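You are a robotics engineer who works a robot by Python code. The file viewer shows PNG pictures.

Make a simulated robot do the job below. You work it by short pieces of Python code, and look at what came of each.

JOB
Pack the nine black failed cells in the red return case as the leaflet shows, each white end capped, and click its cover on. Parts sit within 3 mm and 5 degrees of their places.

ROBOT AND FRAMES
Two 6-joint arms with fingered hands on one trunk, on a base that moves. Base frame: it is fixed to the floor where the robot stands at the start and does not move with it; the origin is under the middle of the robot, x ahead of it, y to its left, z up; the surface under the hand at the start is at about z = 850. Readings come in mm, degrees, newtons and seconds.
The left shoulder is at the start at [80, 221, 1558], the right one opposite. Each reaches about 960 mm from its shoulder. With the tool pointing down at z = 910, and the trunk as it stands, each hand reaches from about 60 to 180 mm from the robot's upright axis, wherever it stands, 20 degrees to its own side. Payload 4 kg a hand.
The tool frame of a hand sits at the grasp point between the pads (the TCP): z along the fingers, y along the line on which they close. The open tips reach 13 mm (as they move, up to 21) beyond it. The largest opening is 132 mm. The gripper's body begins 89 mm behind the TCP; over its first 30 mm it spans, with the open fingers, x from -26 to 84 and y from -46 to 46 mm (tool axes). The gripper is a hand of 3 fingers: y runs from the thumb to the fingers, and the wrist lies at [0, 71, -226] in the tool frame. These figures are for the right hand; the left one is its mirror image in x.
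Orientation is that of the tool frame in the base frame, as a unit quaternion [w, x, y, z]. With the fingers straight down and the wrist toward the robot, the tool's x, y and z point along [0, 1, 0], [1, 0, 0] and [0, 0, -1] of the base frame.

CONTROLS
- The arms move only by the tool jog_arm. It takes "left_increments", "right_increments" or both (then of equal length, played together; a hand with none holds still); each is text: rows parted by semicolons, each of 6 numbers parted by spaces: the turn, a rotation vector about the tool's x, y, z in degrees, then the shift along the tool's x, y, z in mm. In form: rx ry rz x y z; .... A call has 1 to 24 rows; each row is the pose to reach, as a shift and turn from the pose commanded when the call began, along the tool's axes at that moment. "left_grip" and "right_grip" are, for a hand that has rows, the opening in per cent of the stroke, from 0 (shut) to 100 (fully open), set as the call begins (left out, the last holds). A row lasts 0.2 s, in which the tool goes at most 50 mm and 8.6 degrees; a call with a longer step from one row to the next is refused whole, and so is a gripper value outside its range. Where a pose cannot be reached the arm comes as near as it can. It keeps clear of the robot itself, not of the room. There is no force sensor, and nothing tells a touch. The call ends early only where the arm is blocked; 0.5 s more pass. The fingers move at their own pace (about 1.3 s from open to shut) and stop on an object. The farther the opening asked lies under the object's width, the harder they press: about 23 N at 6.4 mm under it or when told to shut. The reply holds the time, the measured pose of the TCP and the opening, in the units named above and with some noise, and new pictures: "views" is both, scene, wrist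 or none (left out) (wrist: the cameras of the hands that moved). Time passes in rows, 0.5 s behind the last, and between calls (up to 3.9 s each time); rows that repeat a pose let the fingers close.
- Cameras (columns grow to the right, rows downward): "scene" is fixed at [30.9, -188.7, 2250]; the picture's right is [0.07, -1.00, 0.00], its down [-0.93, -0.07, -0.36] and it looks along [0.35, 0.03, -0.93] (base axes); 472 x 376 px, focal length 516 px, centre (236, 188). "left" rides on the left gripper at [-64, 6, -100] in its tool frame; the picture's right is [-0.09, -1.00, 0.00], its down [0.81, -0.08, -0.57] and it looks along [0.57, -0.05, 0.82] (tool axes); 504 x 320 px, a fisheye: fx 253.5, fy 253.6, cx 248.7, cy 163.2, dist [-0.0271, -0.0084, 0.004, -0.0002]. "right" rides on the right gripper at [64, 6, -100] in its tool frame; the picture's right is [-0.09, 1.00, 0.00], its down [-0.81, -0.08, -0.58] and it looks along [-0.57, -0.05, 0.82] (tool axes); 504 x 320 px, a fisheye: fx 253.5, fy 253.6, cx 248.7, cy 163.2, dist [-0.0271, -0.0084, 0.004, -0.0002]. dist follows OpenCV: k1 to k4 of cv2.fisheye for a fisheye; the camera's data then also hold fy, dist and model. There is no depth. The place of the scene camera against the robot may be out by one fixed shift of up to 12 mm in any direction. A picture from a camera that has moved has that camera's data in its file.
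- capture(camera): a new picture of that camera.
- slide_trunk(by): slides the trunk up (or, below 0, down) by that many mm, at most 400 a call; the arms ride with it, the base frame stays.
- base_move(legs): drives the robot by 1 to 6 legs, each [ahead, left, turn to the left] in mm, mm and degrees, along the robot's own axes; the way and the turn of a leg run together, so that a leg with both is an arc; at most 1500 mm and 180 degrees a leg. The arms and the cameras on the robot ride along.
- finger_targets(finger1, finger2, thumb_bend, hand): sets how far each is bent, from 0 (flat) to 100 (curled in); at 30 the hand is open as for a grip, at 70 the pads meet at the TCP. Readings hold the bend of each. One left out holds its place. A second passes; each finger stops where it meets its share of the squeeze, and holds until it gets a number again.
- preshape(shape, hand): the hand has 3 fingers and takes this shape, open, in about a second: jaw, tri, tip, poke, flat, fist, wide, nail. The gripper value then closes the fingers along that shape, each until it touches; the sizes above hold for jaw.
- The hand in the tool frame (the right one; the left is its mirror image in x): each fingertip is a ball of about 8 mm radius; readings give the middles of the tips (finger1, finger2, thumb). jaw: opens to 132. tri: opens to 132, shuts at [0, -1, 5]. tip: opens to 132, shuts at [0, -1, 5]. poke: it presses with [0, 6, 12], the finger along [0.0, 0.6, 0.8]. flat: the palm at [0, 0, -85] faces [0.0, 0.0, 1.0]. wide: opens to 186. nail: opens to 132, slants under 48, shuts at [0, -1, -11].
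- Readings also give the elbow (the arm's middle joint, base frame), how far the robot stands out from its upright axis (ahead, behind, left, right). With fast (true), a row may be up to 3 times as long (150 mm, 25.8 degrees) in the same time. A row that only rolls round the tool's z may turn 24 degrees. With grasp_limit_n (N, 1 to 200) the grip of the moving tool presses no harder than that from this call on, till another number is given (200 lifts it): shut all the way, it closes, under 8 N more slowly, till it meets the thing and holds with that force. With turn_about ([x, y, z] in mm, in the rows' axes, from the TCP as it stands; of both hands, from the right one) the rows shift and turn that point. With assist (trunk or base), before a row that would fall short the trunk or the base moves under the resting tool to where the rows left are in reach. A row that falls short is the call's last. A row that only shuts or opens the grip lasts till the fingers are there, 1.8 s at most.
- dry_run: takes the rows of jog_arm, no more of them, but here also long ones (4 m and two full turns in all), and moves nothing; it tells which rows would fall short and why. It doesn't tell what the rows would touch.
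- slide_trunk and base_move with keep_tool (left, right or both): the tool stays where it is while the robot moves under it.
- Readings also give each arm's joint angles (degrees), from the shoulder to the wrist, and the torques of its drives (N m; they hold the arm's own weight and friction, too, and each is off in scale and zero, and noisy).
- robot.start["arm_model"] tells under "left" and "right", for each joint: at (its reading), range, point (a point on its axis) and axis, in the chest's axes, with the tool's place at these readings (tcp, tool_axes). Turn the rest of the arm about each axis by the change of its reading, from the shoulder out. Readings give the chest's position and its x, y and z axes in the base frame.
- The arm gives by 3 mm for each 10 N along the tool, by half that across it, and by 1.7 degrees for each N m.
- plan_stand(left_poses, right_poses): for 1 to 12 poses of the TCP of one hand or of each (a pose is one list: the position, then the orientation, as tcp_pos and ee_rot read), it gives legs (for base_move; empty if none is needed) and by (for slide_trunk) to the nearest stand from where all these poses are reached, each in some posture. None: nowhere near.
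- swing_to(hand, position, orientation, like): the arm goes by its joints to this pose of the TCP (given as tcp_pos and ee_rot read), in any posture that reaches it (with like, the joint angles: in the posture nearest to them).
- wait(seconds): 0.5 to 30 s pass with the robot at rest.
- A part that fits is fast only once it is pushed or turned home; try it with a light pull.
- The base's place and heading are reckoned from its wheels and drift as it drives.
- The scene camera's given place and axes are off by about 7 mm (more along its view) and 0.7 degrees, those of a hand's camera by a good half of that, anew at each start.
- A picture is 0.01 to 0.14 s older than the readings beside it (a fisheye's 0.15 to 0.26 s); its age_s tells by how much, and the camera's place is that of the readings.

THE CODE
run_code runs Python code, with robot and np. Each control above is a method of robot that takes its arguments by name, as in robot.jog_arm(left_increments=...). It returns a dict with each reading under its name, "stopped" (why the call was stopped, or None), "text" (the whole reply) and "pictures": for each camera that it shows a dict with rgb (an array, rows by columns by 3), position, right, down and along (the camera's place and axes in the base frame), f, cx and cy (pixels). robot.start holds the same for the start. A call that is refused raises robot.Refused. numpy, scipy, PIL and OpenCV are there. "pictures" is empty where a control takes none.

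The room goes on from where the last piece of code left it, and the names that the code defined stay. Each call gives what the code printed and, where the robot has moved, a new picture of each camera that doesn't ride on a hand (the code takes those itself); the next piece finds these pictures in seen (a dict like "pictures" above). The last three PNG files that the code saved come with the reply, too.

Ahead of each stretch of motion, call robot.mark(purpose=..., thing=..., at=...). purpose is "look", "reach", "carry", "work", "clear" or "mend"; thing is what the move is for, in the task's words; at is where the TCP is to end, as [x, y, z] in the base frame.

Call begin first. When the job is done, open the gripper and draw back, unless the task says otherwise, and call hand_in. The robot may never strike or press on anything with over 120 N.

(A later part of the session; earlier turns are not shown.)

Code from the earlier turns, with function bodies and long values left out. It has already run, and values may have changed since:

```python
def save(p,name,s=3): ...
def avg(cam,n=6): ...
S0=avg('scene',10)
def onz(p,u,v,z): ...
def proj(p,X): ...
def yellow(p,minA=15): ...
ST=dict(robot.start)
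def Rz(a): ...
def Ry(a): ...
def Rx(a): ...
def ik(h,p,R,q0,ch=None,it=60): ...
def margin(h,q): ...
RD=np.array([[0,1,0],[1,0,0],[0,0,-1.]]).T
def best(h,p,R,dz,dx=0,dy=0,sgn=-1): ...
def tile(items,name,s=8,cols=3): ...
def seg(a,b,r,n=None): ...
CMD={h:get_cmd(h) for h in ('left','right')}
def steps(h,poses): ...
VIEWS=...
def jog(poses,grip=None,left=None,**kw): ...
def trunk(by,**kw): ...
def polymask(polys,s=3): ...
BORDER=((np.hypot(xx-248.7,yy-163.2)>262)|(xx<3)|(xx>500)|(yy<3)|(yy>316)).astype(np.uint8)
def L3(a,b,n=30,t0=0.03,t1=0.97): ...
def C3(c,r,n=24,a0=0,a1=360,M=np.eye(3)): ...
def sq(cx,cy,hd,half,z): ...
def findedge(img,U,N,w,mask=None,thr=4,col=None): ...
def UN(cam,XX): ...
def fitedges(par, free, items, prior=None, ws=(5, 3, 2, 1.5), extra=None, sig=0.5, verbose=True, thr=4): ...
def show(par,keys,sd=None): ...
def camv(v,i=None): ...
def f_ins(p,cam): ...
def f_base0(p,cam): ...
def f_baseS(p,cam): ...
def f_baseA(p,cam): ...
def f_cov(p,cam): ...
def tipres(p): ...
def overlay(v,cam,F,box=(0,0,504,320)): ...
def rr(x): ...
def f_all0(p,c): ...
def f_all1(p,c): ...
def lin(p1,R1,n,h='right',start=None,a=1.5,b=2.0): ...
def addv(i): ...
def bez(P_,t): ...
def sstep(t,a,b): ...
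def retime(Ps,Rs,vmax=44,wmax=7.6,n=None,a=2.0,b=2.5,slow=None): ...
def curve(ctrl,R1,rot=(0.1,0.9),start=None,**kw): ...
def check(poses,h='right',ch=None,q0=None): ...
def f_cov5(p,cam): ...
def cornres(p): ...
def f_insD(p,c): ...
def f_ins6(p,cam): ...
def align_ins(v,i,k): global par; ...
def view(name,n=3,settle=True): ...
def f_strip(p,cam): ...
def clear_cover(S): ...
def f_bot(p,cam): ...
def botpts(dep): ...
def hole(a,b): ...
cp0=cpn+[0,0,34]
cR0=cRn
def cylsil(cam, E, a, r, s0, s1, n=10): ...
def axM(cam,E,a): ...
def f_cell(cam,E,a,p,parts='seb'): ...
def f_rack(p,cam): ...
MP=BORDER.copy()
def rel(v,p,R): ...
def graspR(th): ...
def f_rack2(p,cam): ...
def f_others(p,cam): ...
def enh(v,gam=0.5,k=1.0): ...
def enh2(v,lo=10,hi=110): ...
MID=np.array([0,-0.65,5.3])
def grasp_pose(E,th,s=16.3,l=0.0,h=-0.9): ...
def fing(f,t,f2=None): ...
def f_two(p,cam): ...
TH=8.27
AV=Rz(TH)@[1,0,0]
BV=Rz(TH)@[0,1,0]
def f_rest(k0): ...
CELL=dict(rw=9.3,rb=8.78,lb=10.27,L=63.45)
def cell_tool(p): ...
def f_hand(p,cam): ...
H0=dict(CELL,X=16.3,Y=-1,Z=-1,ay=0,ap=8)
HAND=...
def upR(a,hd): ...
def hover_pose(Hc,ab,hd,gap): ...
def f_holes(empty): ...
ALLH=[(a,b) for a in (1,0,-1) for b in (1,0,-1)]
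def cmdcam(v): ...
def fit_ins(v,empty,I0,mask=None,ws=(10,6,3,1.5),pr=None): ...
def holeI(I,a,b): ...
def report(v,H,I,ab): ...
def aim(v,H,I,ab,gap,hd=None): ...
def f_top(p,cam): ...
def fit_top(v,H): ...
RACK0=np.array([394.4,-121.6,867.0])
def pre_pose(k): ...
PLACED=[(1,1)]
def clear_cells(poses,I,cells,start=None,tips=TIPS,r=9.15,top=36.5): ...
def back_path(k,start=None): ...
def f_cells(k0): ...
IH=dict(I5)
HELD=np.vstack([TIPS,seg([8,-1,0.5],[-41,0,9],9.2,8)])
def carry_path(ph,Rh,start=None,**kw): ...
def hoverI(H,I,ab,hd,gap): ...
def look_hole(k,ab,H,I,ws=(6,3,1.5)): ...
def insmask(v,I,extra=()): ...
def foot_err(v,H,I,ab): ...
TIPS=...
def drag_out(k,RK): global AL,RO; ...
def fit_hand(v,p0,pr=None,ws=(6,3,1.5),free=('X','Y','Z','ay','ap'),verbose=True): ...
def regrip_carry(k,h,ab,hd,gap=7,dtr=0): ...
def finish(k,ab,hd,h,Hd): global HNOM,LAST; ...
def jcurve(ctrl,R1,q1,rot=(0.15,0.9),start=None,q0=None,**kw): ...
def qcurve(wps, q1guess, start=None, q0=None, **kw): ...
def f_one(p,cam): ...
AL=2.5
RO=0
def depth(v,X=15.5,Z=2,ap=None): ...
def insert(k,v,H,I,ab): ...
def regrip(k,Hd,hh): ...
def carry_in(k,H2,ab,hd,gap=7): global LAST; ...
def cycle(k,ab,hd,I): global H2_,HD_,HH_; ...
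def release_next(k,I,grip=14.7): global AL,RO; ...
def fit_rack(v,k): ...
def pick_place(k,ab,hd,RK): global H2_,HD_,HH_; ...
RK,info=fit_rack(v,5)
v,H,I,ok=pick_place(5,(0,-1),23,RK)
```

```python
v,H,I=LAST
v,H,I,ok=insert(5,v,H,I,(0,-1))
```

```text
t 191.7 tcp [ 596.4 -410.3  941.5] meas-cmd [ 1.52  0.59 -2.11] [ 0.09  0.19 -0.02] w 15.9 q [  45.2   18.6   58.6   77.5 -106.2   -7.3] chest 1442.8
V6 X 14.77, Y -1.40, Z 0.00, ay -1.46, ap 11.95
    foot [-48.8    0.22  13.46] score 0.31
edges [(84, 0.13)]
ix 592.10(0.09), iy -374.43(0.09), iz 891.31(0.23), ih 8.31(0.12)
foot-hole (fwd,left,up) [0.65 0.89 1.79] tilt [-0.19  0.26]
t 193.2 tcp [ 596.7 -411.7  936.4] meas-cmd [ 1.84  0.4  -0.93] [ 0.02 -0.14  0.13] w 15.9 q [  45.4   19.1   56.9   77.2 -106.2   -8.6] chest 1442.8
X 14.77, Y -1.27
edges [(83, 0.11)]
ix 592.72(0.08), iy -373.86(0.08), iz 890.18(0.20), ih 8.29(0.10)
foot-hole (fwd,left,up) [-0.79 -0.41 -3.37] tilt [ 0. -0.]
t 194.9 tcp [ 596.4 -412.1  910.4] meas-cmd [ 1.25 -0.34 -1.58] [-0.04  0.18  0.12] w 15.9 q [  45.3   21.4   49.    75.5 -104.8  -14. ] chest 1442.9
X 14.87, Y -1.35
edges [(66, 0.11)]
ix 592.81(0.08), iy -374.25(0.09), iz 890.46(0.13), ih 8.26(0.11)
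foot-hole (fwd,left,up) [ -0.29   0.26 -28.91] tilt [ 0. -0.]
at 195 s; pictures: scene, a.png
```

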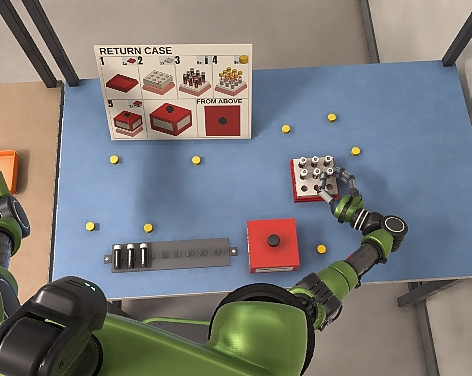

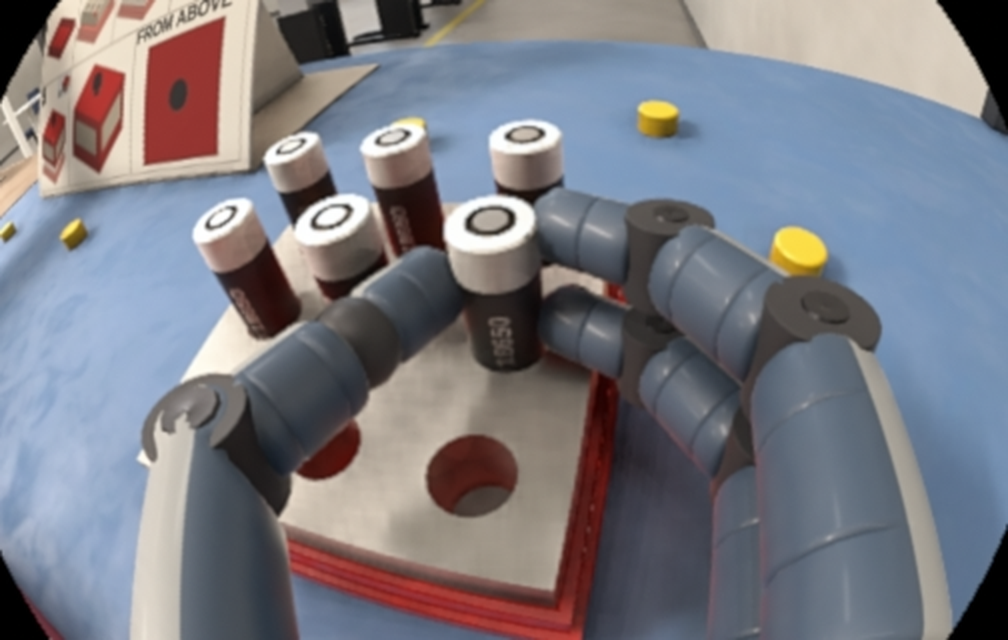

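```python
def regrip(k,Hd,hh,al=3.5):
    p,R=CMD['right']
    R1=Rz(TH)@Rx(1.2)@Ry(al)@Rz(-90)@RD
    p1=p+R@MID-R1@MID+[0,0,-2.5-hh]
    robot.mark(purpose='reach',thing='black failed cell %d, at its widest'%(k+1),at=list(map(float,p1)))
    jog([(p,R),((p+p1)/2,R1),(p1,R1)],grip=16.3)
    v=view('G%d'%(k+1)); H,info,hs=depth(v,X=Hd['X'],Z=1.7,ap=al)
    dz=-2.4-min(hs[1],hs[2]); assert abs(dz)<2.2 and abs(H['Y']+0.8)<2.2 and 13<H['X']<18.5
    if abs(dz)>0.45:
        p1=p1+[0,0,dz]; jog([(p1,R1)])
    jog([(p1,R1),(p1,R1)],grip=0,grasp_limit_n=9)
    v=view('H%d'%(k+1)); H,info,hs=depth(v,X=H['X'],Z=H['Z']+dz*(abs(dz)>0.45),ap=al); t_=np.array(ST['right_fingertips']); print(t_.tolist(),ST['right_bend'])
    tile([(enh(v,.7),(180,75,330,235),info[0]['U'])],'b.png',3,1)
    assert min(ST['right_bend'])>=65 and hs.mean()<-1.9
    robot.mark(purpose='carry',thing='black failed cell %d'%(k+1),at=[560,-376,913])
    jog([(p1+[0,0,z],R1) for z in (2.5,7,11)])
    v2=view('L%d'%(k+1)); H2,info2=fit_hand(v2,H)
    tile([(enh(v,.7),(180,75,330,235),info[0]['U']),(enh(v2,.7),(180,75,330,235),info2[0]['U'])],'b.png',3,2)
    assert ST['right_grip_width']>12.5 and H2['Z']+H2['X']*np.sin(np.radians(H2['ap']))<3.8 and H2['ap']<9
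    return H2
for ab,hd in (((-1,1),24),((-1,0),22),((-1,-1),20)):
    Hx=dict(H2_,ap=4,Z=1.6,X=16)
    p,R=hoverI(Hx,IH,ab,hd,-28); p2,R2=hoverI(Hx,IH,ab,hd,50)
    o,q=check([(p2,R2),(p,R)],q0=np.array([40,16,58,81,-98,-10.])); print(ab,o[:,3:].min(0))
IH.update(ix=592.5,iy=-373.8,iz=890.0,ih=8.45)
v,RK=release_next(6,I)
v,H,I,ok=pick_place(6,(-1,1),24,RK)
```

```text
(-1, 1) [  7.52   0.    11.19 220.92   6.23]
(-1, 0) [  6.76   0.    41.3  242.85   6.23]
(-1, -1) [  6.33   0.    72.43 267.72   6.23]
plan [  7.27   0.    45.53 233.58  16.46] 19 [ 1.21  1.75  8.93 32.3  44.26]
t 201.3 tcp [349.4  87.8 891.7] meas-cmd [ 1.38 -1.47 -2.55] [0.   0.16 0.12] w 22.2 q [-38.1   2.1 101.9  37.9 -87.9 126.7] chest 1442.4
edges [(137, 0.15)]
ez 868.63(0.20) t0 8.4 offsets (along,left): [[-1.3, 1.1], [-1.2, 0.9], [-1.2, 0.9]]
t 203.1 tcp [348.4  89.1 875.5] meas-cmd [ 1.56  0.03 -0.18] [0.01 0.16 0.23] w 22.2 q [-38.3   1.8  99.5  37.9 -85.6 125.1] chest 1442.4
t 204.9 tcp [373.9  93.4 874.7] meas-cmd [ 1.53  0.62 -0.98] [-0.    0.28  0.23] w 13.5 q [-36.5   5.1  95.5  38.4 -86.3 123.4] chest 1442.4
D7 X 16.09, Y -1.04, Z 5.84, ay -0.44, ap 7.82
    foot [-48.31  -0.55  14.68] score 0.41
edges [(35, 0.28)]
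ex 392.92(0.69), ey -120.40(0.54), ez 866.53(0.70)
tip height: from held cell 2.69, from rack 3.8961895285785886, planned 1.8
t 207.2 tcp [373.1  92.6 870. ] meas-cmd [ 1.12 -0.01 -0.51] [-0.03  0.09  0.07] w 21.7 q [-37.2   2.3  98.   37.3 -82.1 120.8] chest 1442.3
G7 X 15.47, Y -0.43, Z 1.38, ay -0.09, ap 3.43
    foot [-49.42  -0.32   5.27] score 0.31
tips over axis (f1,thumb,f2) [-4.07 -2.62 -2.63]
t 208.8 tcp [372.9  92.4 869.9] meas-cmd [ 0.92 -0.21 -0.61] [-0.03  0.09  0.18] w 15.0 q [-37.2   2.3  98.1  37.2 -82.1 120.8] chest 1442.3
H7 X 15.42, Y -0.10, Z 1.03, ay 0.22, ap 3.64
    foot [-49.45  -0.35   5.16] score 0.34
tips over axis (f1,thumb,f2) [-4.4  -2.91 -2.88]
[[12.3, 14.7, 5.0], [-12.2, 15.4, 4.8], [0.2, -15.3, 4.2]] [66.0, 66.0, 65.0]
t 210.5 tcp [374.   91.4 879.6] meas-cmd [ 2.02 -1.21 -1.91] [-0.02  0.09  0.3 ] w 15.0 q [-37.1   2.4  99.8  37.1 -83.6 121.8] chest 1442.3
L7 X 15.35, Y -0.21, Z 0.88, ay -0.14, ap 4.62
    foot [-49.44  -0.04   6.12] score 0.26
plan [  8.01   0.    10.65 220.69   7.2 ] 19 [72.4  42.94 16.52 13.86 13.85]
t 215.3 tcp [ 550.1 -343.5  943.2] meas-cmd [ 0.19  1.04 -3.56] [-0.11 -0.15 -0.07] w 15.1 q [  43.9    6.4   70.8   82.7 -106.7  -11.7] chest 1442.3
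V7 X 15.42, Y -0.44, Z 1.23, ay -0.30, ap 3.67
    foot [-49.45  -0.1    5.39] score 0.20
edges [(61, 0.09)]
ix 592.65(0.18), iy -373.13(0.15), iz 891.10(0.31), ih 8.35(0.15)
foot-hole (fwd,left,up) [-0.87 -0.54  5.94] tilt [0.65 0.16]
t 217.9 tcp [ 550.8 -344.4  933.9] meas-cmd [ 0.77 -0.36 -2.4 ] [-0.02 -0.01 -0.15] w 15.1 q [  43.8    6.9   68.1   82.6 -106.4  -13.9] chest 1442.2
X 15.42, Y -0.50
edges [(40, 0.08)]
ix 593.24(0.20), iy -373.93(0.16), iz 890.19(0.32), ih 8.27(0.13)
foot-hole (fwd,left,up) [-0.27  1.01 -3.58] tilt [-0.  0.]
t 219.7 tcp [ 552.3 -344.4  909.4] meas-cmd [ 1.94  0.05 -1.78] [-0.02 -0.01 -0.15] w 14.1 q [  43.7    9.    60.9   81.2 -105.6  -19.2] chest 1442.3
X 15.61, Y -1.05
edges [(16, 0.06)]
ix 592.65(0.22), iy -374.01(0.22), iz 890.04(0.31), ih 8.22(0.16)
foot-hole (fwd,left,up) [  0.4    0.86 -28.36] tilt [-0.  0.]
at 220 s; pictures: scene, c.png, b.png, a.png
```

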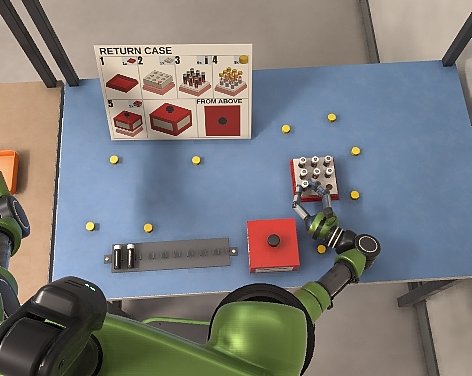

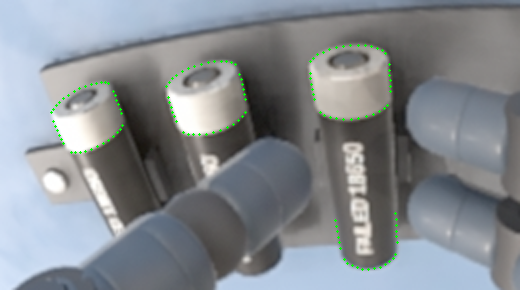

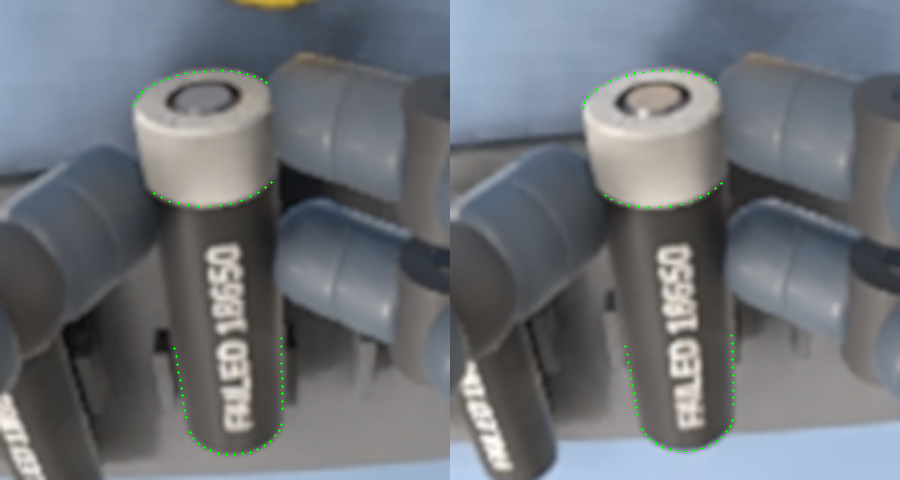

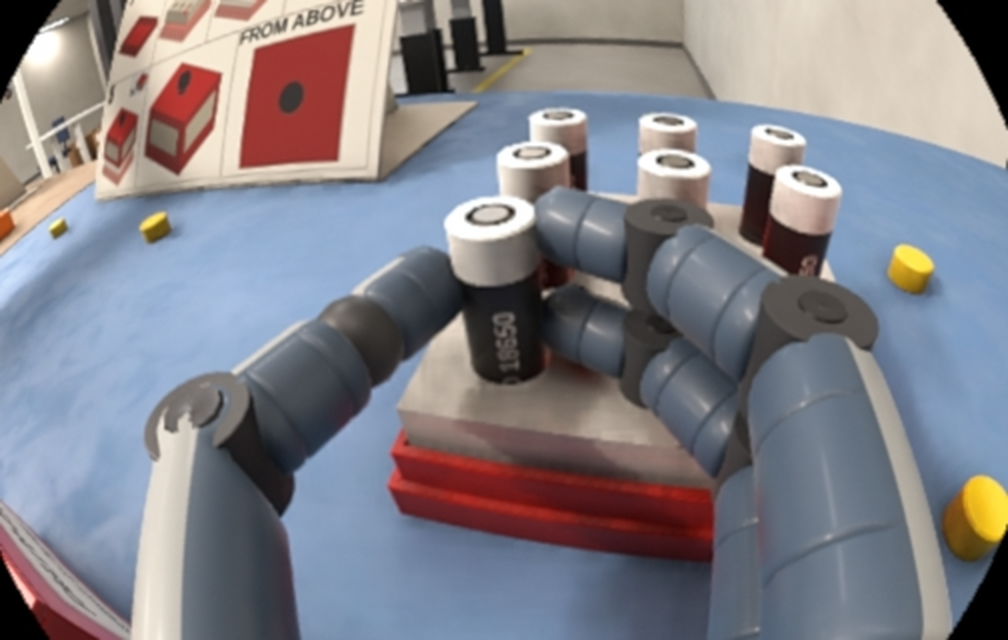

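```python
_insert=insert
def insert(k,v,H,I,ab): return v,H,I,None
v,RK=release_next(7,I)
v,H,I,ok=pick_place(7,(-1,0),22,RK)
```

```text
plan [  7.17   0.     9.65 225.58  15.6 ] 20 [ 2.19  0.91  7.81 32.42 50.94]
t 226.0 tcp [342.2 126.4 894.2] meas-cmd [-0.65  1.5  -0.05] [-0.14  0.27 -0.1 ] w 18.2 q [-42.8   5.2  98.7  36.3 -85.2 130.5] chest 1442.2
edges [(97, 0.16)]
ez 866.56(0.23) t0 8.2 offsets (along,left): [[-0.3, -0.4], [-0.4, -0.3]]
t 227.7 tcp [345.  123.9 873.7] meas-cmd [2.14 0.34 0.1 ] [-0.25  0.26 -0.09] w 18.2 q [-42.5   4.8  95.8  36.6 -82.8 128.3] chest 1442.3
t 229.4 tcp [368.2 126.7 873.5] meas-cmd [ 0.82 -0.43 -0.1 ] [-0.15  0.38 -0.1 ] w 11.3 q [-40.6   8.   91.7  37.3 -83.2 126.3] chest 1442.3
D8 X 15.42, Y -0.73, Z 3.96, ay 0.63, ap 7.53
    foot [-49.02  -1.44  12.48] score 0.40
tip height: from held cell 0.62, from rack None, planned 1.8
t 231.7 tcp [368.  127.3 868.8] meas-cmd [ 1.01  0.34 -1.72] [-0.26  0.07  0.19] w 19.5 q [-41.5   5.2  94.8  35.7 -79.3 124.1] chest 1442.3
G8 X 14.58, Y -0.62, Z 1.85, ay 0.50, ap 3.46
    foot [-50.3   -1.18   5.77] score 0.35
tips over axis (f1,thumb,f2) [-3.66 -2.21 -2.22]
t 233.1 tcp [367.9 127.2 868.6] meas-cmd [ 0.91  0.24 -1.92] [-0.15  0.08 -0.04] w 13.3 q [-41.5   5.1  94.8  35.8 -79.2 124.1] chest 1442.2
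H8 X 14.47, Y 0.15, Z 1.19, ay 1.08, ap 3.77
    foot [-50.37  -1.07   5.46] score 0.34
tips over axis (f1,thumb,f2) [-4.3  -2.78 -2.73]
[[12.0, 15.1, 5.4], [-12.2, 15.1, 4.9], [0.0, -15.7, 3.7]] [65.0, 66.0, 66.0]
t 234.6 tcp [368.3 128.3 880.5] meas-cmd [ 1.31  1.34 -1.02] [-0.13 -0.04  0.19] w 13.4 q [-41.5   5.2  96.6  35.6 -80.7 125.2] chest 1442.2
L8 X 14.45, Y 0.05, Z 1.05, ay 0.71, ap 4.59
    foot [-50.34  -0.75   6.25] score 0.27
plan [  7.15   0.    40.61 235.28   8.12] 20 [38.84 26.19 14.86 13.74 13.74]
t 240.4 tcp [ 554.5 -378.8  947.3] meas-cmd [-0.56  1.19 -0.37] [ 0.23 -0.07 -0.16] w 13.0 q [  46.6    9.3   67.8   82.1 -107.3  -12.6] chest 1443.0
V8 X 14.56, Y -0.29, Z 1.08, ay 0.41, ap 4.55
    foot [-50.23  -0.75   6.24] score 0.28
edges [(64, 0.08)]
ix 593.41(0.21), iy -374.83(0.11), iz 888.97(0.37), ih 8.17(0.10)
foot-hole (fwd,left,up) [-0.16  1.13  8.14] tilt [-0.26  0.3 ]
at 241 s; pictures: scene, c.png, b.png, a.png
```

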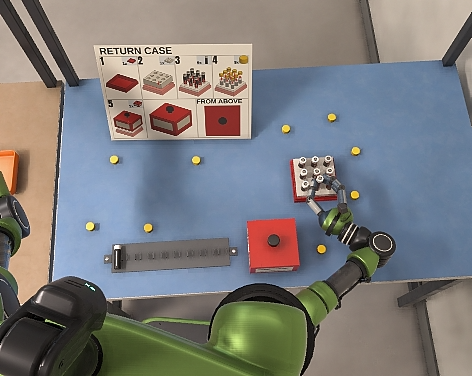

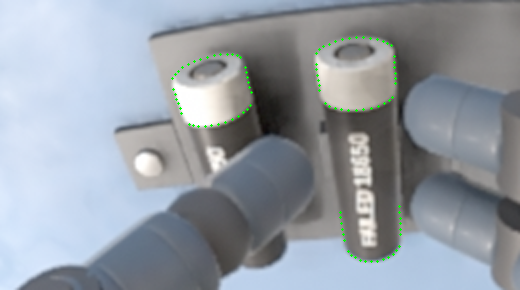

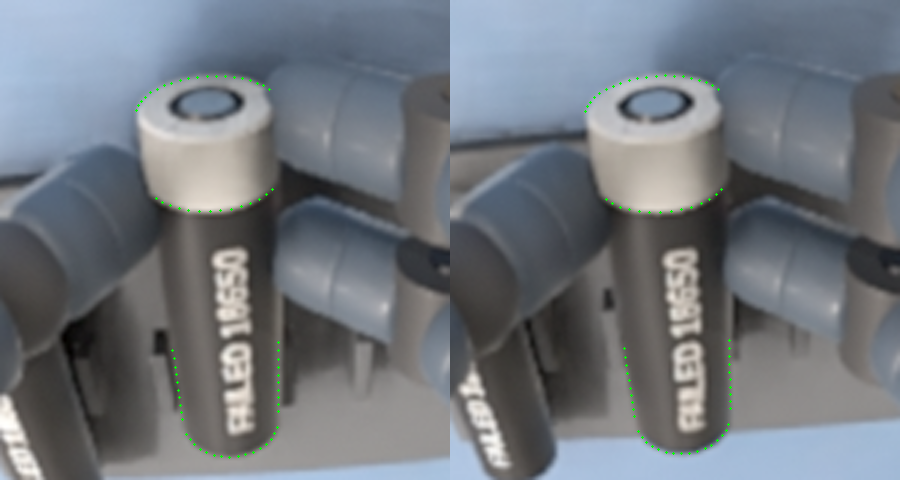

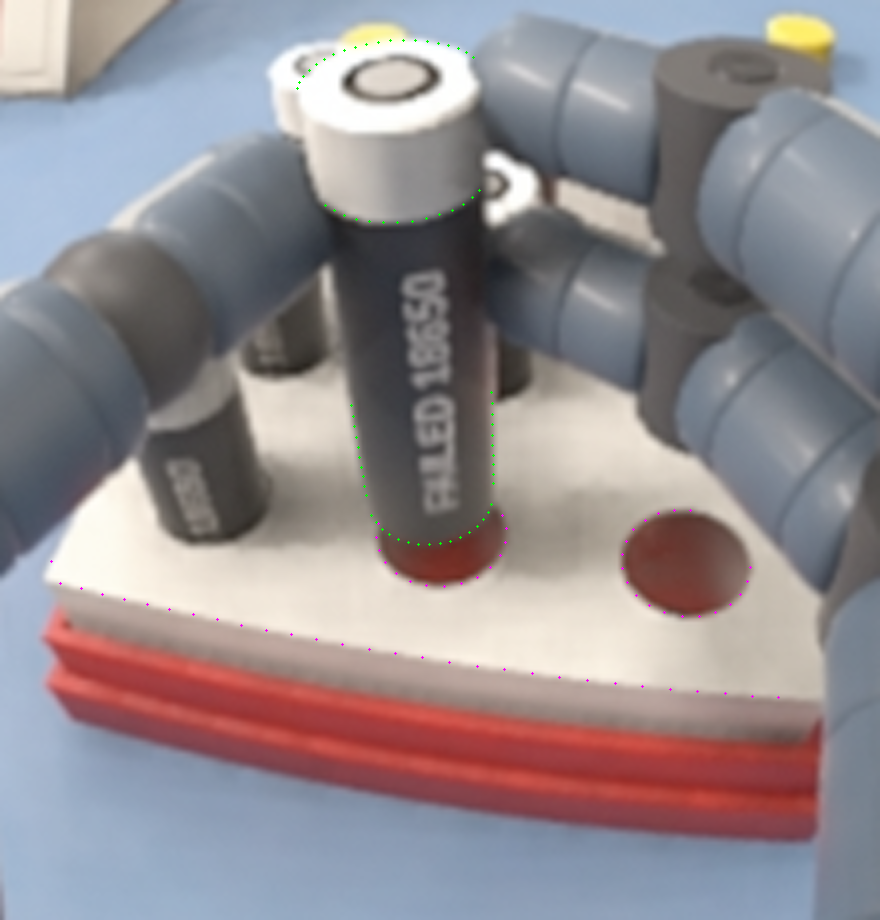

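```python
v,H,I,ok=_insert(7,v,H,I,(-1,0))
assert ok
v,RK=release_next(8,I)
v,H,I,ok=pick_place(8,(-1,-1),21,RK)
```

```text
t 242.0 tcp [ 556.9 -380.8  935.1] meas-cmd [0.96 0.34 0.06] [-0.2   0.03  0.02] w 12.8 q [  46.5   10.6   64.    81.  -106.8  -14.8] chest 1443.0
X 14.72, Y -0.08
edges [(40, 0.07)]
ix 592.56(0.42), iy -374.36(0.14), iz 889.23(0.70), ih 8.10(0.10)
foot-hole (fwd,left,up) [ 0.61 -1.01 -4.6 ] tilt [0. 0.]
t 243.7 tcp [ 557.3 -381.2  909.8] meas-cmd [ 1.83 -0.42 -0.84] [-0.2   0.03  0.02] w 12.9 q [  46.6   12.6   56.8   79.6 -106.   -20.1] chest 1443.1
X 14.92, Y -0.33
edges [(11, 0.14)]
ix 591.91(0.49), iy -374.45(0.99), iz 888.99(0.62), ih 8.12(0.15)
foot-hole (fwd,left,up) [  0.96  -0.4  -28.56] tilt [0. 0.]
plan [  6.74   0.    38.5  236.34  15.43] 20 [ 0.12  0.33  9.07 32.04 44.96]
t 250.4 tcp [339.9 161.7 892.7] meas-cmd [ 2.23  1.18 -1.55] [ 0.14 -0.06  0.23] w 19.7 q [-46.6   8.3  94.6  35.2 -81.9 132.5] chest 1443.3
edges [(62, 0.15)]
ez 868.80(0.24) t0 8.1 offsets (along,left): [[-2.0, 0.2]]
t 252.0 tcp [337.8 158.9 873.8] meas-cmd [ 1.88 -0.52 -2.05] [-0.11  0.04  0.13] w 19.7 q [-46.7   7.7  92.3  35.4 -79.8 131.1] chest 1443.4
t 253.7 tcp [362.  162.9 875.9] meas-cmd [-0.13 -0.33  0.05] [0.01 0.05 0.12] w 12.0 q [-44.6  10.9  88.5  36.1 -80.4 129. ] chest 1443.4
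D9 X 17.24, Y 0.32, Z 6.42, ay 1.01, ap 7.65
    foot [-47.17  -0.81  15.07] score 0.41
tip height: from held cell 3.36, from rack None, planned 1.8
t 255.9 tcp [362.7 163.6 869.1] meas-cmd [ 0.96  0.54 -0.92] [-0.03  0.09  0.18] w 20.4 q [-45.5   8.2  90.9  34.7 -76.3 126.9] chest 1443.4
G9 X 16.49, Y -0.17, Z 1.68, ay 1.41, ap 3.43
    foot [-48.38  -1.77   5.57] score 0.34
tips over axis (f1,thumb,f2) [-3.71 -2.26 -2.28]
t 257.6 tcp [362.4 164.4 869.1] meas-cmd [ 0.66  1.34 -0.92] [-0.03  0.09  0.18] w 15.4 q [-45.5   8.2  90.9  34.7 -76.2 126.8] chest 1443.3
H9 X 16.35, Y -0.29, Z 0.79, ay 0.50, ap 3.53
    foot [-48.52  -0.86   4.79] score 0.35
tips over axis (f1,thumb,f2) [-4.6  -3.13 -3.13]
[[12.0, 14.7, 5.3], [-11.8, 15.3, 5.3], [0.0, -14.1, 3.8]] [66.0, 66.0, 65.0]
t 259.2 tcp [362.3 163.  880.3] meas-cmd [ 0.56 -0.06 -0.72] [-0.02 -0.03  0.18] w 15.5 q [-45.6   8.3  92.7  34.4 -77.8 128. ] chest 1443.3
L9 X 16.30, Y -0.27, Z 0.69, ay 0.26, ap 4.38
    foot [-48.51  -0.56   5.65] score 0.25
plan [  5.89   0.    54.25 237.03   6.26] 22 [30.   23.12 12.94 13.34 12.36]
t 265.0 tcp [ 561.2 -416.7  945.1] meas-cmd [ 0.54 -1.12 -0.69] [-0.04  0.33  0.03] w 15.5 q [  49.2   14.5   60.5   81.  -108.7  -14.5] chest 1443.4
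V9 X 16.51, Y -0.38, Z 0.52, ay 0.38, ap 4.24
    foot [-48.31  -0.8    5.33] score 0.25
edges [(46, 0.09)]
ix 592.60(0.40), iy -374.82(0.18), iz 891.11(0.73), ih 8.02(0.16)
foot-hole (fwd,left,up) [0.5  0.91 6.1 ] tilt [-0.16 -0.12]
at 266 s; pictures: scene, c.png, b.png, a.png
```

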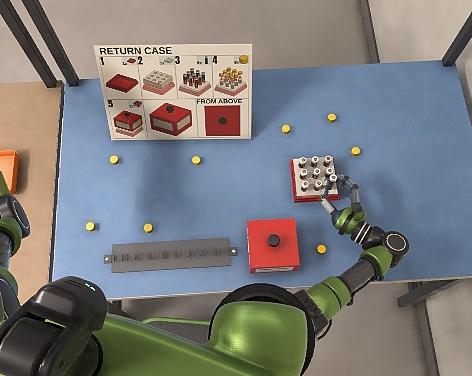

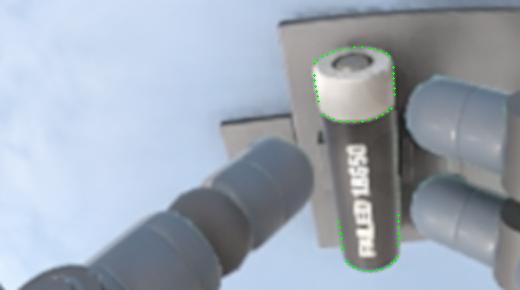

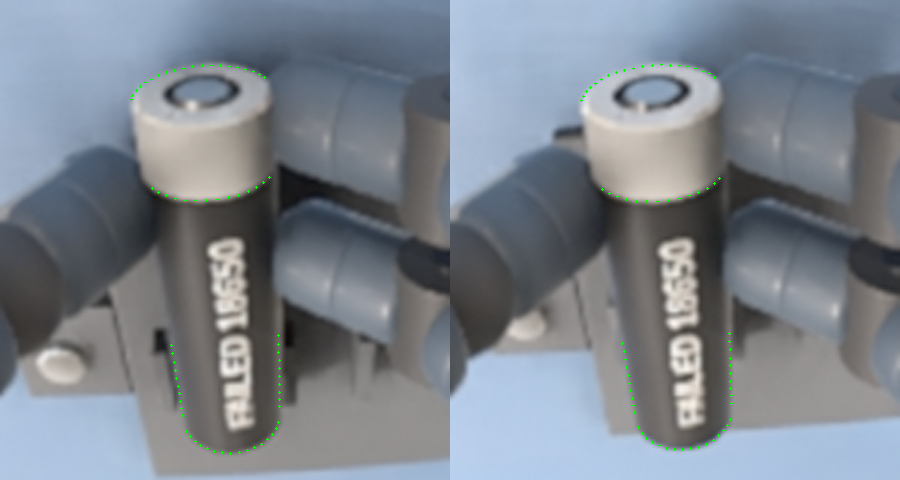

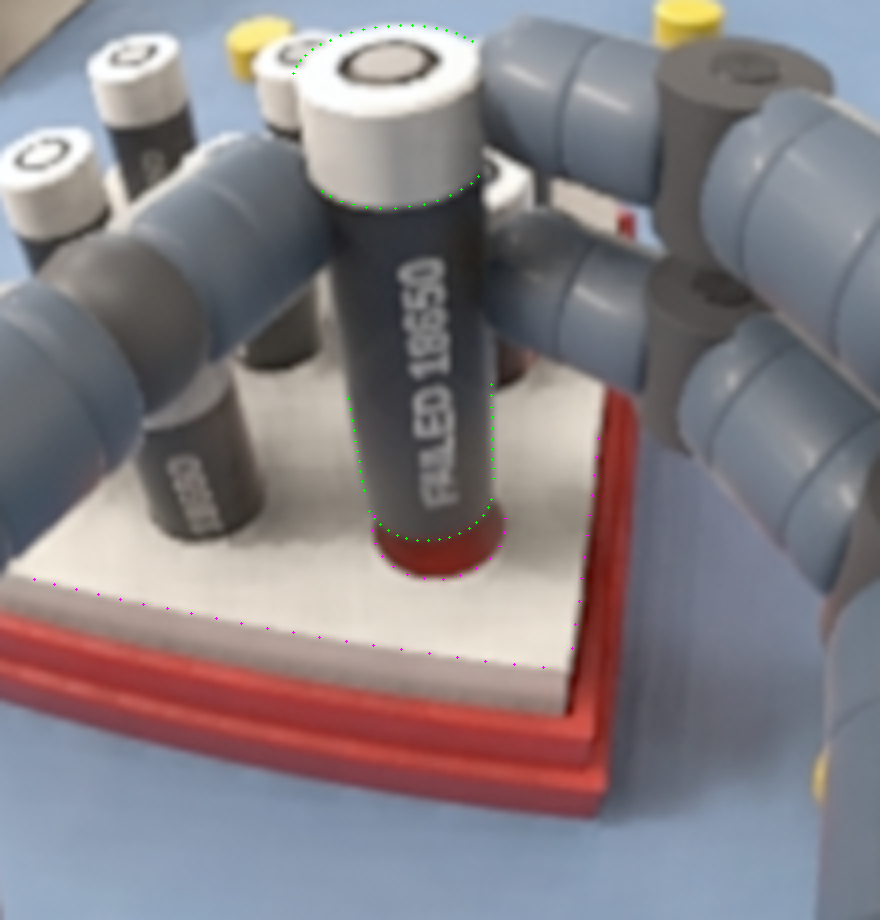

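```python
I,info2=fit_ins(v,[(-1,-1)],I,mask=insmask(v,I),ws=(2,1.5),pr={'iz':(889.9,0.6)}); report(v,H,I,(-1,-1))
v,H,I,ok=_insert(8,v,H,I,(-1,-1))
```

```text
edges [(47, 0.11)]
ix 593.02(0.27), iy -374.68(0.14), iz 890.34(0.47), ih 8.04(0.16)
foot-hole (fwd,left,up) [0.06 0.94 6.88] tilt [-0.16 -0.12]
t 266.7 tcp [ 562.4 -415.8  932.8] meas-cmd [ 1.37  0.54 -1.62] [0.3  0.17 0.  ] w 15.5 q [  49.2   15.6   56.6   80.1 -108.2  -17.4] chest 1443.4
X 16.49, Y -0.34
edges [(27, 0.14)]
ix 592.82(0.56), iy -374.83(0.17), iz 890.28(0.93), ih 8.06(0.14)
foot-hole (fwd,left,up) [ 0.22  0.05 -4.46] tilt [-0.  0.]
t 268.6 tcp [ 560.9 -414.6  910.4] meas-cmd [-0.04  1.8  -0.71] [0.23 0.16 0.09] w 15.5 q [  49.2   17.8   49.1   78.5 -107.2  -22.8] chest 1443.5
X 16.52, Y -0.40
edges [(16, 0.12)]
ix 593.52(0.19), iy -374.97(0.18), iz 889.16(0.20), ih 8.14(0.13)
foot-hole (fwd,left,up) [ -0.52   0.52 -26.63] tilt [-0.  0.]
at 269 s; pictures: scene, a.png
```

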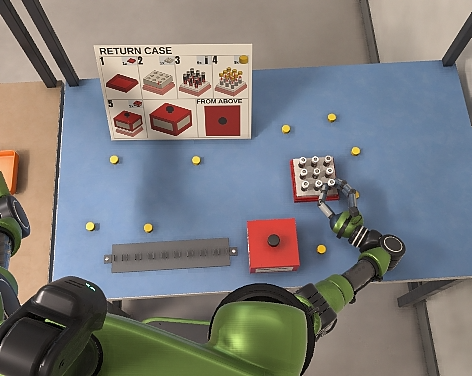

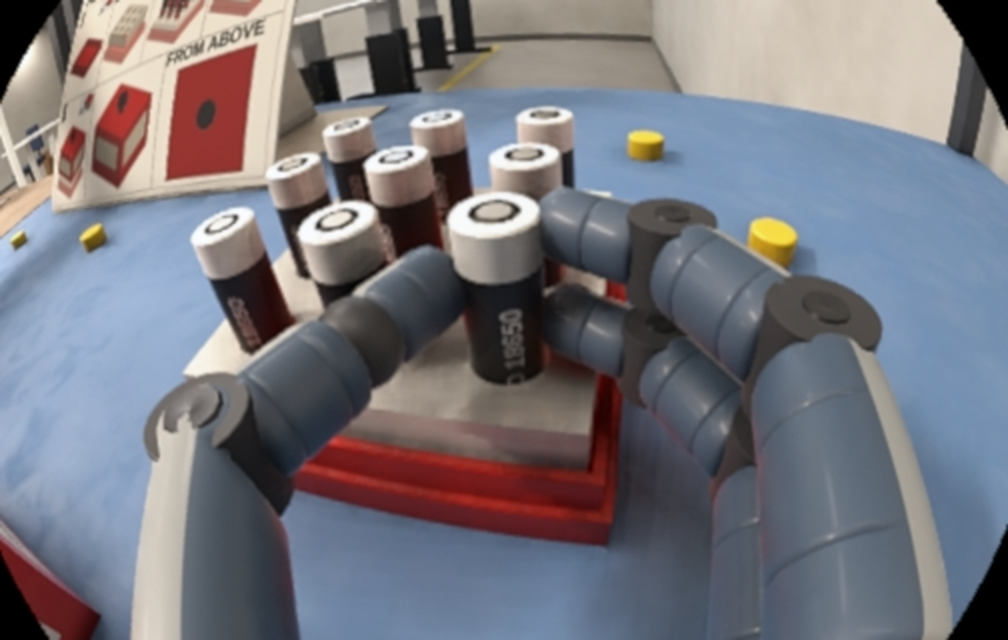

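```python
UP=np.array([0,0,1.])
def f_capw(p,cam,key='',parts='tsb'):
    a=UP; E=np.array([p['cx'+key],p['cy'+key],p['cz'+key]]); M=axM(cam,E,a); F=[]
    if 't' in parts: F.append(C3(E,p['cr'],20,95,265,M))
    if 'f' in parts: F.append(C3(E,p['cr'],14,-70,70,M))
    if 's' in parts: F+=cylsil(cam,E,a,p['cr'],-2,-p['ch']+2,5)
    if 'b' in parts: F.append(C3(E-p['ch']*a,p['cr'],16,-70,70,M))
    return F
vb=[x for x in VIEWS if x['name']=='F5b'][0]; vd=[x for x in VIEWS if x['name']=='F5d'][0]
cb=cmdcam(vb); Hb,_=fit_hand(vb,dict(H0,X=16.9,Y=-.1,Z=3,ap=2.4,ay=0),pr={'ap':(2.5,.2)}); Eb_,ab_=cell_tool(Hb); zt_=(vb['cmd'][0]+vb['cmd'][1]@(Eb_-30*ab_))[2]-9.1; print('table',zt_)
X0=onz(cb,180+648/5,75+708/5,zt_+13); print(X0)
MB=polymask([[(1000,560),(1100,540),(1100,640),(990,610),(950,570)]])|BORDER
CAP=dict(cx=X0[0],cy=X0[1],cz=zt_+13,cr=11,ch=13)
CAP,info,sd=fitedges(CAP,['cx','cy','cz','cr','ch'],[(vb['rgb'],MB,lambda p:cb,lambda p,c:f_capw(p,c,parts='tsbf'))],{},ws=(4,2.5,1.5),extra=lambda p:[(p['cz']-p['ch']-zt_)/0.05]); show(CAP,['cx','cy','cz','cr','ch'],sd)
tile([(enh(vb,.8),(275,175,345,240),info[0]['U'])],'a.png',8,1)
S3=avg('scene',4); CAPS=[onz(S3,*c_,865)[:2]+[-4,0] for c_,s_ in yellow(S0) if 35<s_[4]<70 and onz(S3,*c_,865)[0]<900]
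for c_ in CAPS:
    out=[]
    for dz in (-115,-200,-280):
        b_=None
        for yaw in range(-190,-95,10):
            q,e=ik('right',np.array([*c_,866]),Rz(yaw)@RD,[0,25,60,25,-60,135],(cp0+[0,0,dz],cR0))
            m=min(margin('right',q).min(),q[2]-15)
            if e<0.5 and (b_ is None or min(m,25)-abs(yaw+162)*.05>b_[0]): b_=(min(m,25)-abs(yaw+162)*.05,yaw,int(m))
        out.append((dz,b_ and b_[1:]))
    print(c_,out)
for dz in (-115,-280):
    for ab in ((-1,1),(1,-1)):
        for z in (30,90): print(dz,ab,z,best('right',hole(*ab)+[0,0,z],Rz(-162)@RD,dz+34))
```

```text
F5b X 16.93, Y -0.12, Z 2.99, ay 0.07, ap 2.36
    foot [-48.01  -0.21   5.67] score 0.26
table 854.2168341577333
[627.69 -25.45 867.22]
edges [(56, 0.2)]
cx 628.14(0.17), cy -25.26(0.13), cz 867.40(0.20), cr 11.61(0.09), ch 13.18(0.20)
[ 802.02 -421.46] [(-115, None), (-200, None), (-280, (-170, 15))]
[ 753.18 -284.16] [(-115, (-160, 19)), (-200, (-160, 24)), (-280, (-150, 30))]
[ 695.37 -492.78] [(-115, (-180, 22)), (-200, (-160, 36)), (-280, (-160, 36))]
[616.02 213.89] [(-115, (-130, 12)), (-200, (-110, 32)), (-280, (-110, 26))]
[631.  -26.2] [(-115, (-130, 32)), (-200, (-130, 26)), (-280, (-120, 27))]
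[ 556.43 -488.22] [(-115, (-160, 42)), (-200, (-160, 31)), (-280, (-170, 25))]
[408.93 247.71] [(-115, (-100, 25)), (-200, (-100, 20)), (-280, (-100, 16))]
[416.63  86.54] [(-115, (-110, 27)), (-200, (-100, 31)), (-280, (-100, 20))]
[ 391.5 -396.3] [(-115, (-160, 35)), (-200, (-160, 23)), (-280, (-170, 14))]
-115 (-1, 1) 30 [ 19.18  13.04 107.35  22.88 -86.95 148.54]
-115 (-1, 1) 90 [ 19.18  17.48 112.33  22.96 -95.62 152.21]
-115 (1, -1) 30 [ 22.43  27.08  86.16  24.9  -81.58 142.96]
-115 (1, -1) 90 [ 22.43  30.47  91.23  24.62 -89.26 146.52]
-280 (-1, 1) 30 [  19.18   28.32  117.26   24.41 -110.07  158.68]
-280 (-1, 1) 90 [  19.17   35.92  117.83   25.94 -117.47  162.48]
-280 (1, -1) 30 [  22.43   39.06   96.09   25.15 -101.47  152.19]
-280 (1, -1) 90 [  22.42   45.23   96.65   25.9  -107.54  155.19]
at 269 s; pictures: a.png
```

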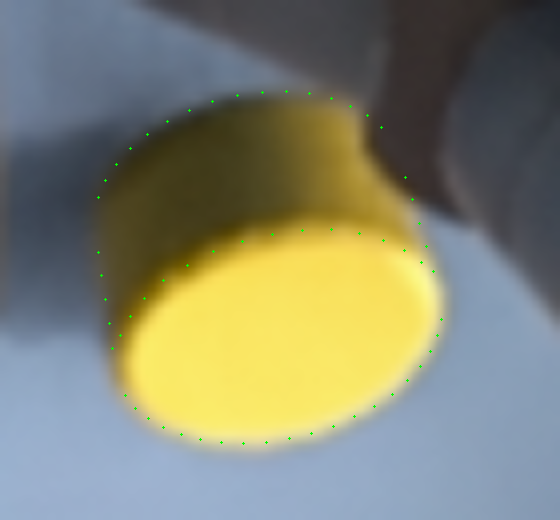

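```python
def sel(xy): return min(CAPS,key=lambda c:np.hypot(*(c-xy)))
PLAN=[(sel([556,-488]),-162,(-1,-1)),(sel([391,-396]),-162,(-1,0)),(sel([417,87]),-115,(-1,1)),(sel([409,248]),-108,(0,1)),(sel([616,214]),-128,(0,0)),(np.array([628.1,-25.3]),-135,(0,-1)),(sel([753,-284]),-162,(1,1)),(sel([695,-493]),-175,(1,0)),(sel([802,-421]),-170,(1,-1))]
CAPC=np.array([0,1.4,0.3])   # middle of the cap's top in the tool frame
IV=dict(ix=597.1,iy=-372.6,iz=890.9,ih=8.2)   # the insert as seen with the hand pointing down
BODY=np.vstack([HAND[:-len(seg([8,0,0],[-43,0,9],11))],TIPS])
def cap_pose(xy,yaw,ztop):
    R=Rz(yaw)@RD; return np.array([xy[0],xy[1],ztop])-R@CAPC,R
p0,R0_=CMD['right']; f=R0_[:,2].copy(); f[2]=0; f/=np.linalg.norm(f)
pa=curve([p0-12*f+[0,0,14],p0-22*f+[0,0,36],p0-26*f+[0,0,52]],R0_,vmax=22,b=1.0)
print(clear_cells(pa,I,PLACED))
pp,Rp=cap_pose(PLAN[0][0],PLAN[0][1],866.4+26); qC=np.array([30,20,90,25,-70,135.])
pb=qcurve([(pa[-1][0]+[-5,-10,25],R0_),(pp+[0,0,110],Rp),(pp+[0,0,70],Rp),(pp,Rp)],[None,qC,qC,qC],start=pa[-1],wmax=8.3,vmax=44,a=1.2,b=2.5)
HANDC=HAND; HAND=BODY
o,q=check(pa+pb); print(o[:,[0,1,2,3,5,7]],q,len(pb)); print(clear_cells(pb,IV,PLACED,start=pa[-1],tips=BODY))
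```

```text
[-0.55  1.26  5.19 10.29 20.74]
[[ 558.47 -417.35  914.35    7.82   72.98   24.52]
 [ 551.88 -419.88  924.73    6.51   72.08   34.89]
 [ 544.6  -422.68  939.52    4.98   73.25   49.69]
 [ 538.85 -424.88  955.08    3.7    77.67   65.24]
 [ 536.66 -425.72  963.11    3.17   80.97   73.27]
 [ 539.   -428.82  963.54    3.29   85.81   83.69]
 [ 545.07 -433.13  955.17    4.34   90.94   82.68]
 [ 549.61 -437.9   945.92    5.56   95.89   72.81]
 [ 552.56 -443.5   937.23    6.88  101.44   63.83]
 [ 554.07 -449.83  929.7     8.26  107.69   56.36]
 [ 554.3  -456.71  923.72    9.71  114.62   50.77]
 [ 553.52 -463.84  919.54   11.22  122.15   47.29]
 [ 552.   -470.9   917.29   12.8   130.2    45.98]
 [ 550.06 -477.54  916.97   14.45  138.68   46.8 ]
 [ 548.02 -483.42  918.47   16.18  147.52   49.56]
 [ 546.24 -488.25  921.57   17.99  148.45   53.98]
 [ 545.04 -491.8   925.95   19.91  146.97   59.63]
 [ 544.79 -493.92  931.13   21.96  145.55   66.01]
 [ 545.79 -494.57  936.47   24.2   144.2    72.4 ]
 [ 548.35 -493.79  940.93   26.75  142.92   77.72]
 [ 552.76 -491.76  942.07   29.89  141.67   79.53]
 [ 558.66 -488.88  926.31   35.3   140.41   64.24]
 [ 558.43 -488.02  901.12   39.13  140.17   39.11]
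 [ 557.76 -487.79  892.7    40.25  140.17   30.7 ]] [ 34.98  19.39  79.52  32.1  -74.75 125.17] 19
[26.4  23.21 13.66  6.81  5.34  5.84 10.66 15.2  17.88 22.01 26.88 32.05 37.26 42.33 47.1  51.13 50.47 45.97 43.62]
at 269 s; pictures: none, as the robot has not moved
```

```python
pa=curve([p0-12*f+[0,0,11],p0-22*f+[0,-1,24],p0-32*f+[0,-5,34]],R0_,vmax=20,b=1.0)
print(clear_cells(pa,I,PLACED))
s0=pa[-1][0]
pb=jcurve([s0+[-2,-20,14],np.array([550,-490,955.]),pp+[0,-5,60],pp+[0,0,30],pp],Rp,qC,rot=(0.02,0.85),start=pa[-1],wmax=8.3,vmax=44,a=1.2,b=2.5)
o,q=check(pa+pb); print(o[:,3:].min(0),len(pb),steps('right',pa+pb)); cl=clear_cells(pb,IV,PLACED,start=pa[-1],tips=BODY); print(cl)
assert cl.min()>10 and o[:,3].min()>2 and len(pb)<=24
robot.mark(purpose='clear',thing='black failed cell 9',at=list(map(float,s0)))
jog([CMD['right'],CMD['right']]+pa,grip=15.5)
robot.mark(purpose='reach',thing='yellow cap 1',at=[557,-488,866])
jog(pb,grip=21)
v=view('C1'); save(v,'a.png',2)
```

```text
[-0.48  2.21  7.49 18.93]
[  2.22   0.    72.38 272.85  24.59] 19 (np.float64(21.242838825710322), np.float64(7.911370990732776))
[26.   29.49 32.06 33.73 35.02 36.07 36.76 37.29 37.81 38.4  39.14 40.13 41.14 41.64 42.75 44.55 46.68 45.85 43.62]
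t 271.2 tcp [ 533.8 -432.3  945.6] meas-cmd [2.74 0.57 0.49] [0.13 0.23 0.02] w 19.5 q [  53.4   13.6   61.6   79.7 -112.7  -15. ] chest 1443.5
t 275.6 tcp [ 559.2 -486.6  890.4] meas-cmd [ 1.44  1.19 -2.3 ] [-0.03  0.16  0.14] w 27.1 q [ 35.1  18.7  80.6  32.2 -75.3 125.1] chest 1443.4
at 276 s; pictures: scene, a.png
```

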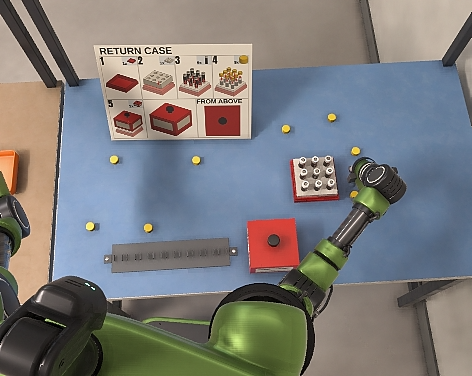

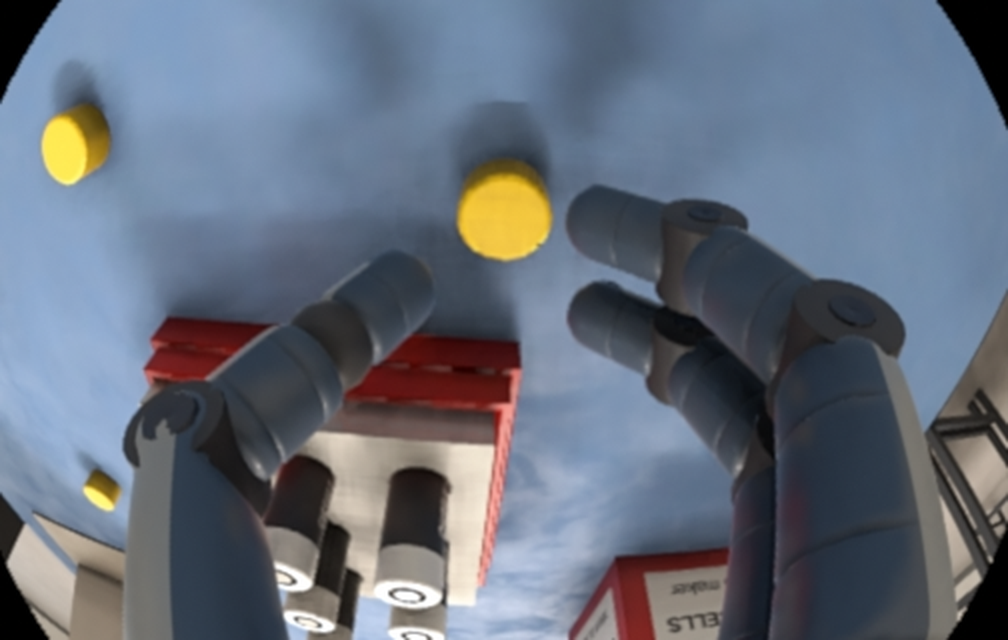

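```python
CR_,CH_=11.55,13.1
def fit_cap(v,xy):
    c=cmdcam(v); u0=proj(c,[xy[0],xy[1],861])[0]
    cen=min(yellow(v,150),key=lambda y:np.hypot(*(y[0]-u0)))[0]
    zr=866.5-0.5*(v['pT'][2]-v['cmd'][0][2])
    X=onz(c,*cen,zr-6)
    p=dict(cx=X[0],cy=X[1],cz=zr,cr=CR_,ch=CH_)
    p,info,sd=fitedges(p,['cx','cy','cz'],[(v['rgb'],BORDER,lambda p:c,f_capw)],{'cz':(zr,0.8)},ws=(3,2,1.5),thr=8); show(p,['cx','cy','cz'],sd)
    print('vs expected',np.array([p['cx'],p['cy']])-xy,'prior z %.1f'%zr)
    return p,info
def cap_tool(p):
    return np.array([p['X'],p['Y'],p['Z']]),Rx(p['rx'])@Ry(p['ry'])@np.array([0,0,-1.])
def f_caph(p,cam):
    E,a=cap_tool(p); M=axM(cam,E,a)
    return [C3(E,CR_,18,135,240,M),C3(E-CH_*a,CR_,14,-45,25,M),C3(E,CR_,12,-45,25,M)]
cp_,info=fit_cap(v,PLAN[0][0])
tile([(enh(v,.8),(215,65,290,140),info[0]['U'])],'b.png',6,1)
pg,Rg=cap_pose([cp_['cx'],cp_['cy']],PLAN[0][1],cp_['cz']); print(pg-CMD['right'][0])
jog(curve([pg+[0,0,16],pg+[0,0,8],pg],Rg,vmax=13,a=1,b=2))
vG=view('C1g')
jog([CMD['right']]*2,grip=0,grasp_limit_n=15)
v=view('C1h'); print(ST['right_fingertips'],ST['right_bend'])
tile([(enh(vG,.8),(180,80,330,190),None),(enh(v,.8),(180,80,330,190),None)],'a.png',5,2)
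```

```text
edges [(45, 0.16)]
cx 558.29(0.08), cy -492.38(0.17), cz 867.74(0.39)
vs expected [ 1.86 -4.16] prior z 867.8
[  1.86  -4.16 -24.66]
t 277.3 tcp [ 560.4 -490.7  868. ] meas-cmd [ 0.78  1.25 -0.04] [-0.09  0.07  0.3 ] w 27.1 q [ 35.5  19.4  75.7  33.  -71.9 122.3] chest 1443.5
t 279.2 tcp [ 560.1 -490.8  867.7] meas-cmd [ 0.48  1.15 -0.34] [-0.09  0.07  0.14] w 16.1 q [ 35.5  19.3  75.8  33.1 -71.9 122.3] chest 1443.4
[[12.1, 13.8, 4.7], [-12.2, 14.9, 5.3], [-0.2, -17.0, 4.3]] [67.0, 66.0, 65.0]
at 280 s; pictures: scene, b.png, a.png
```

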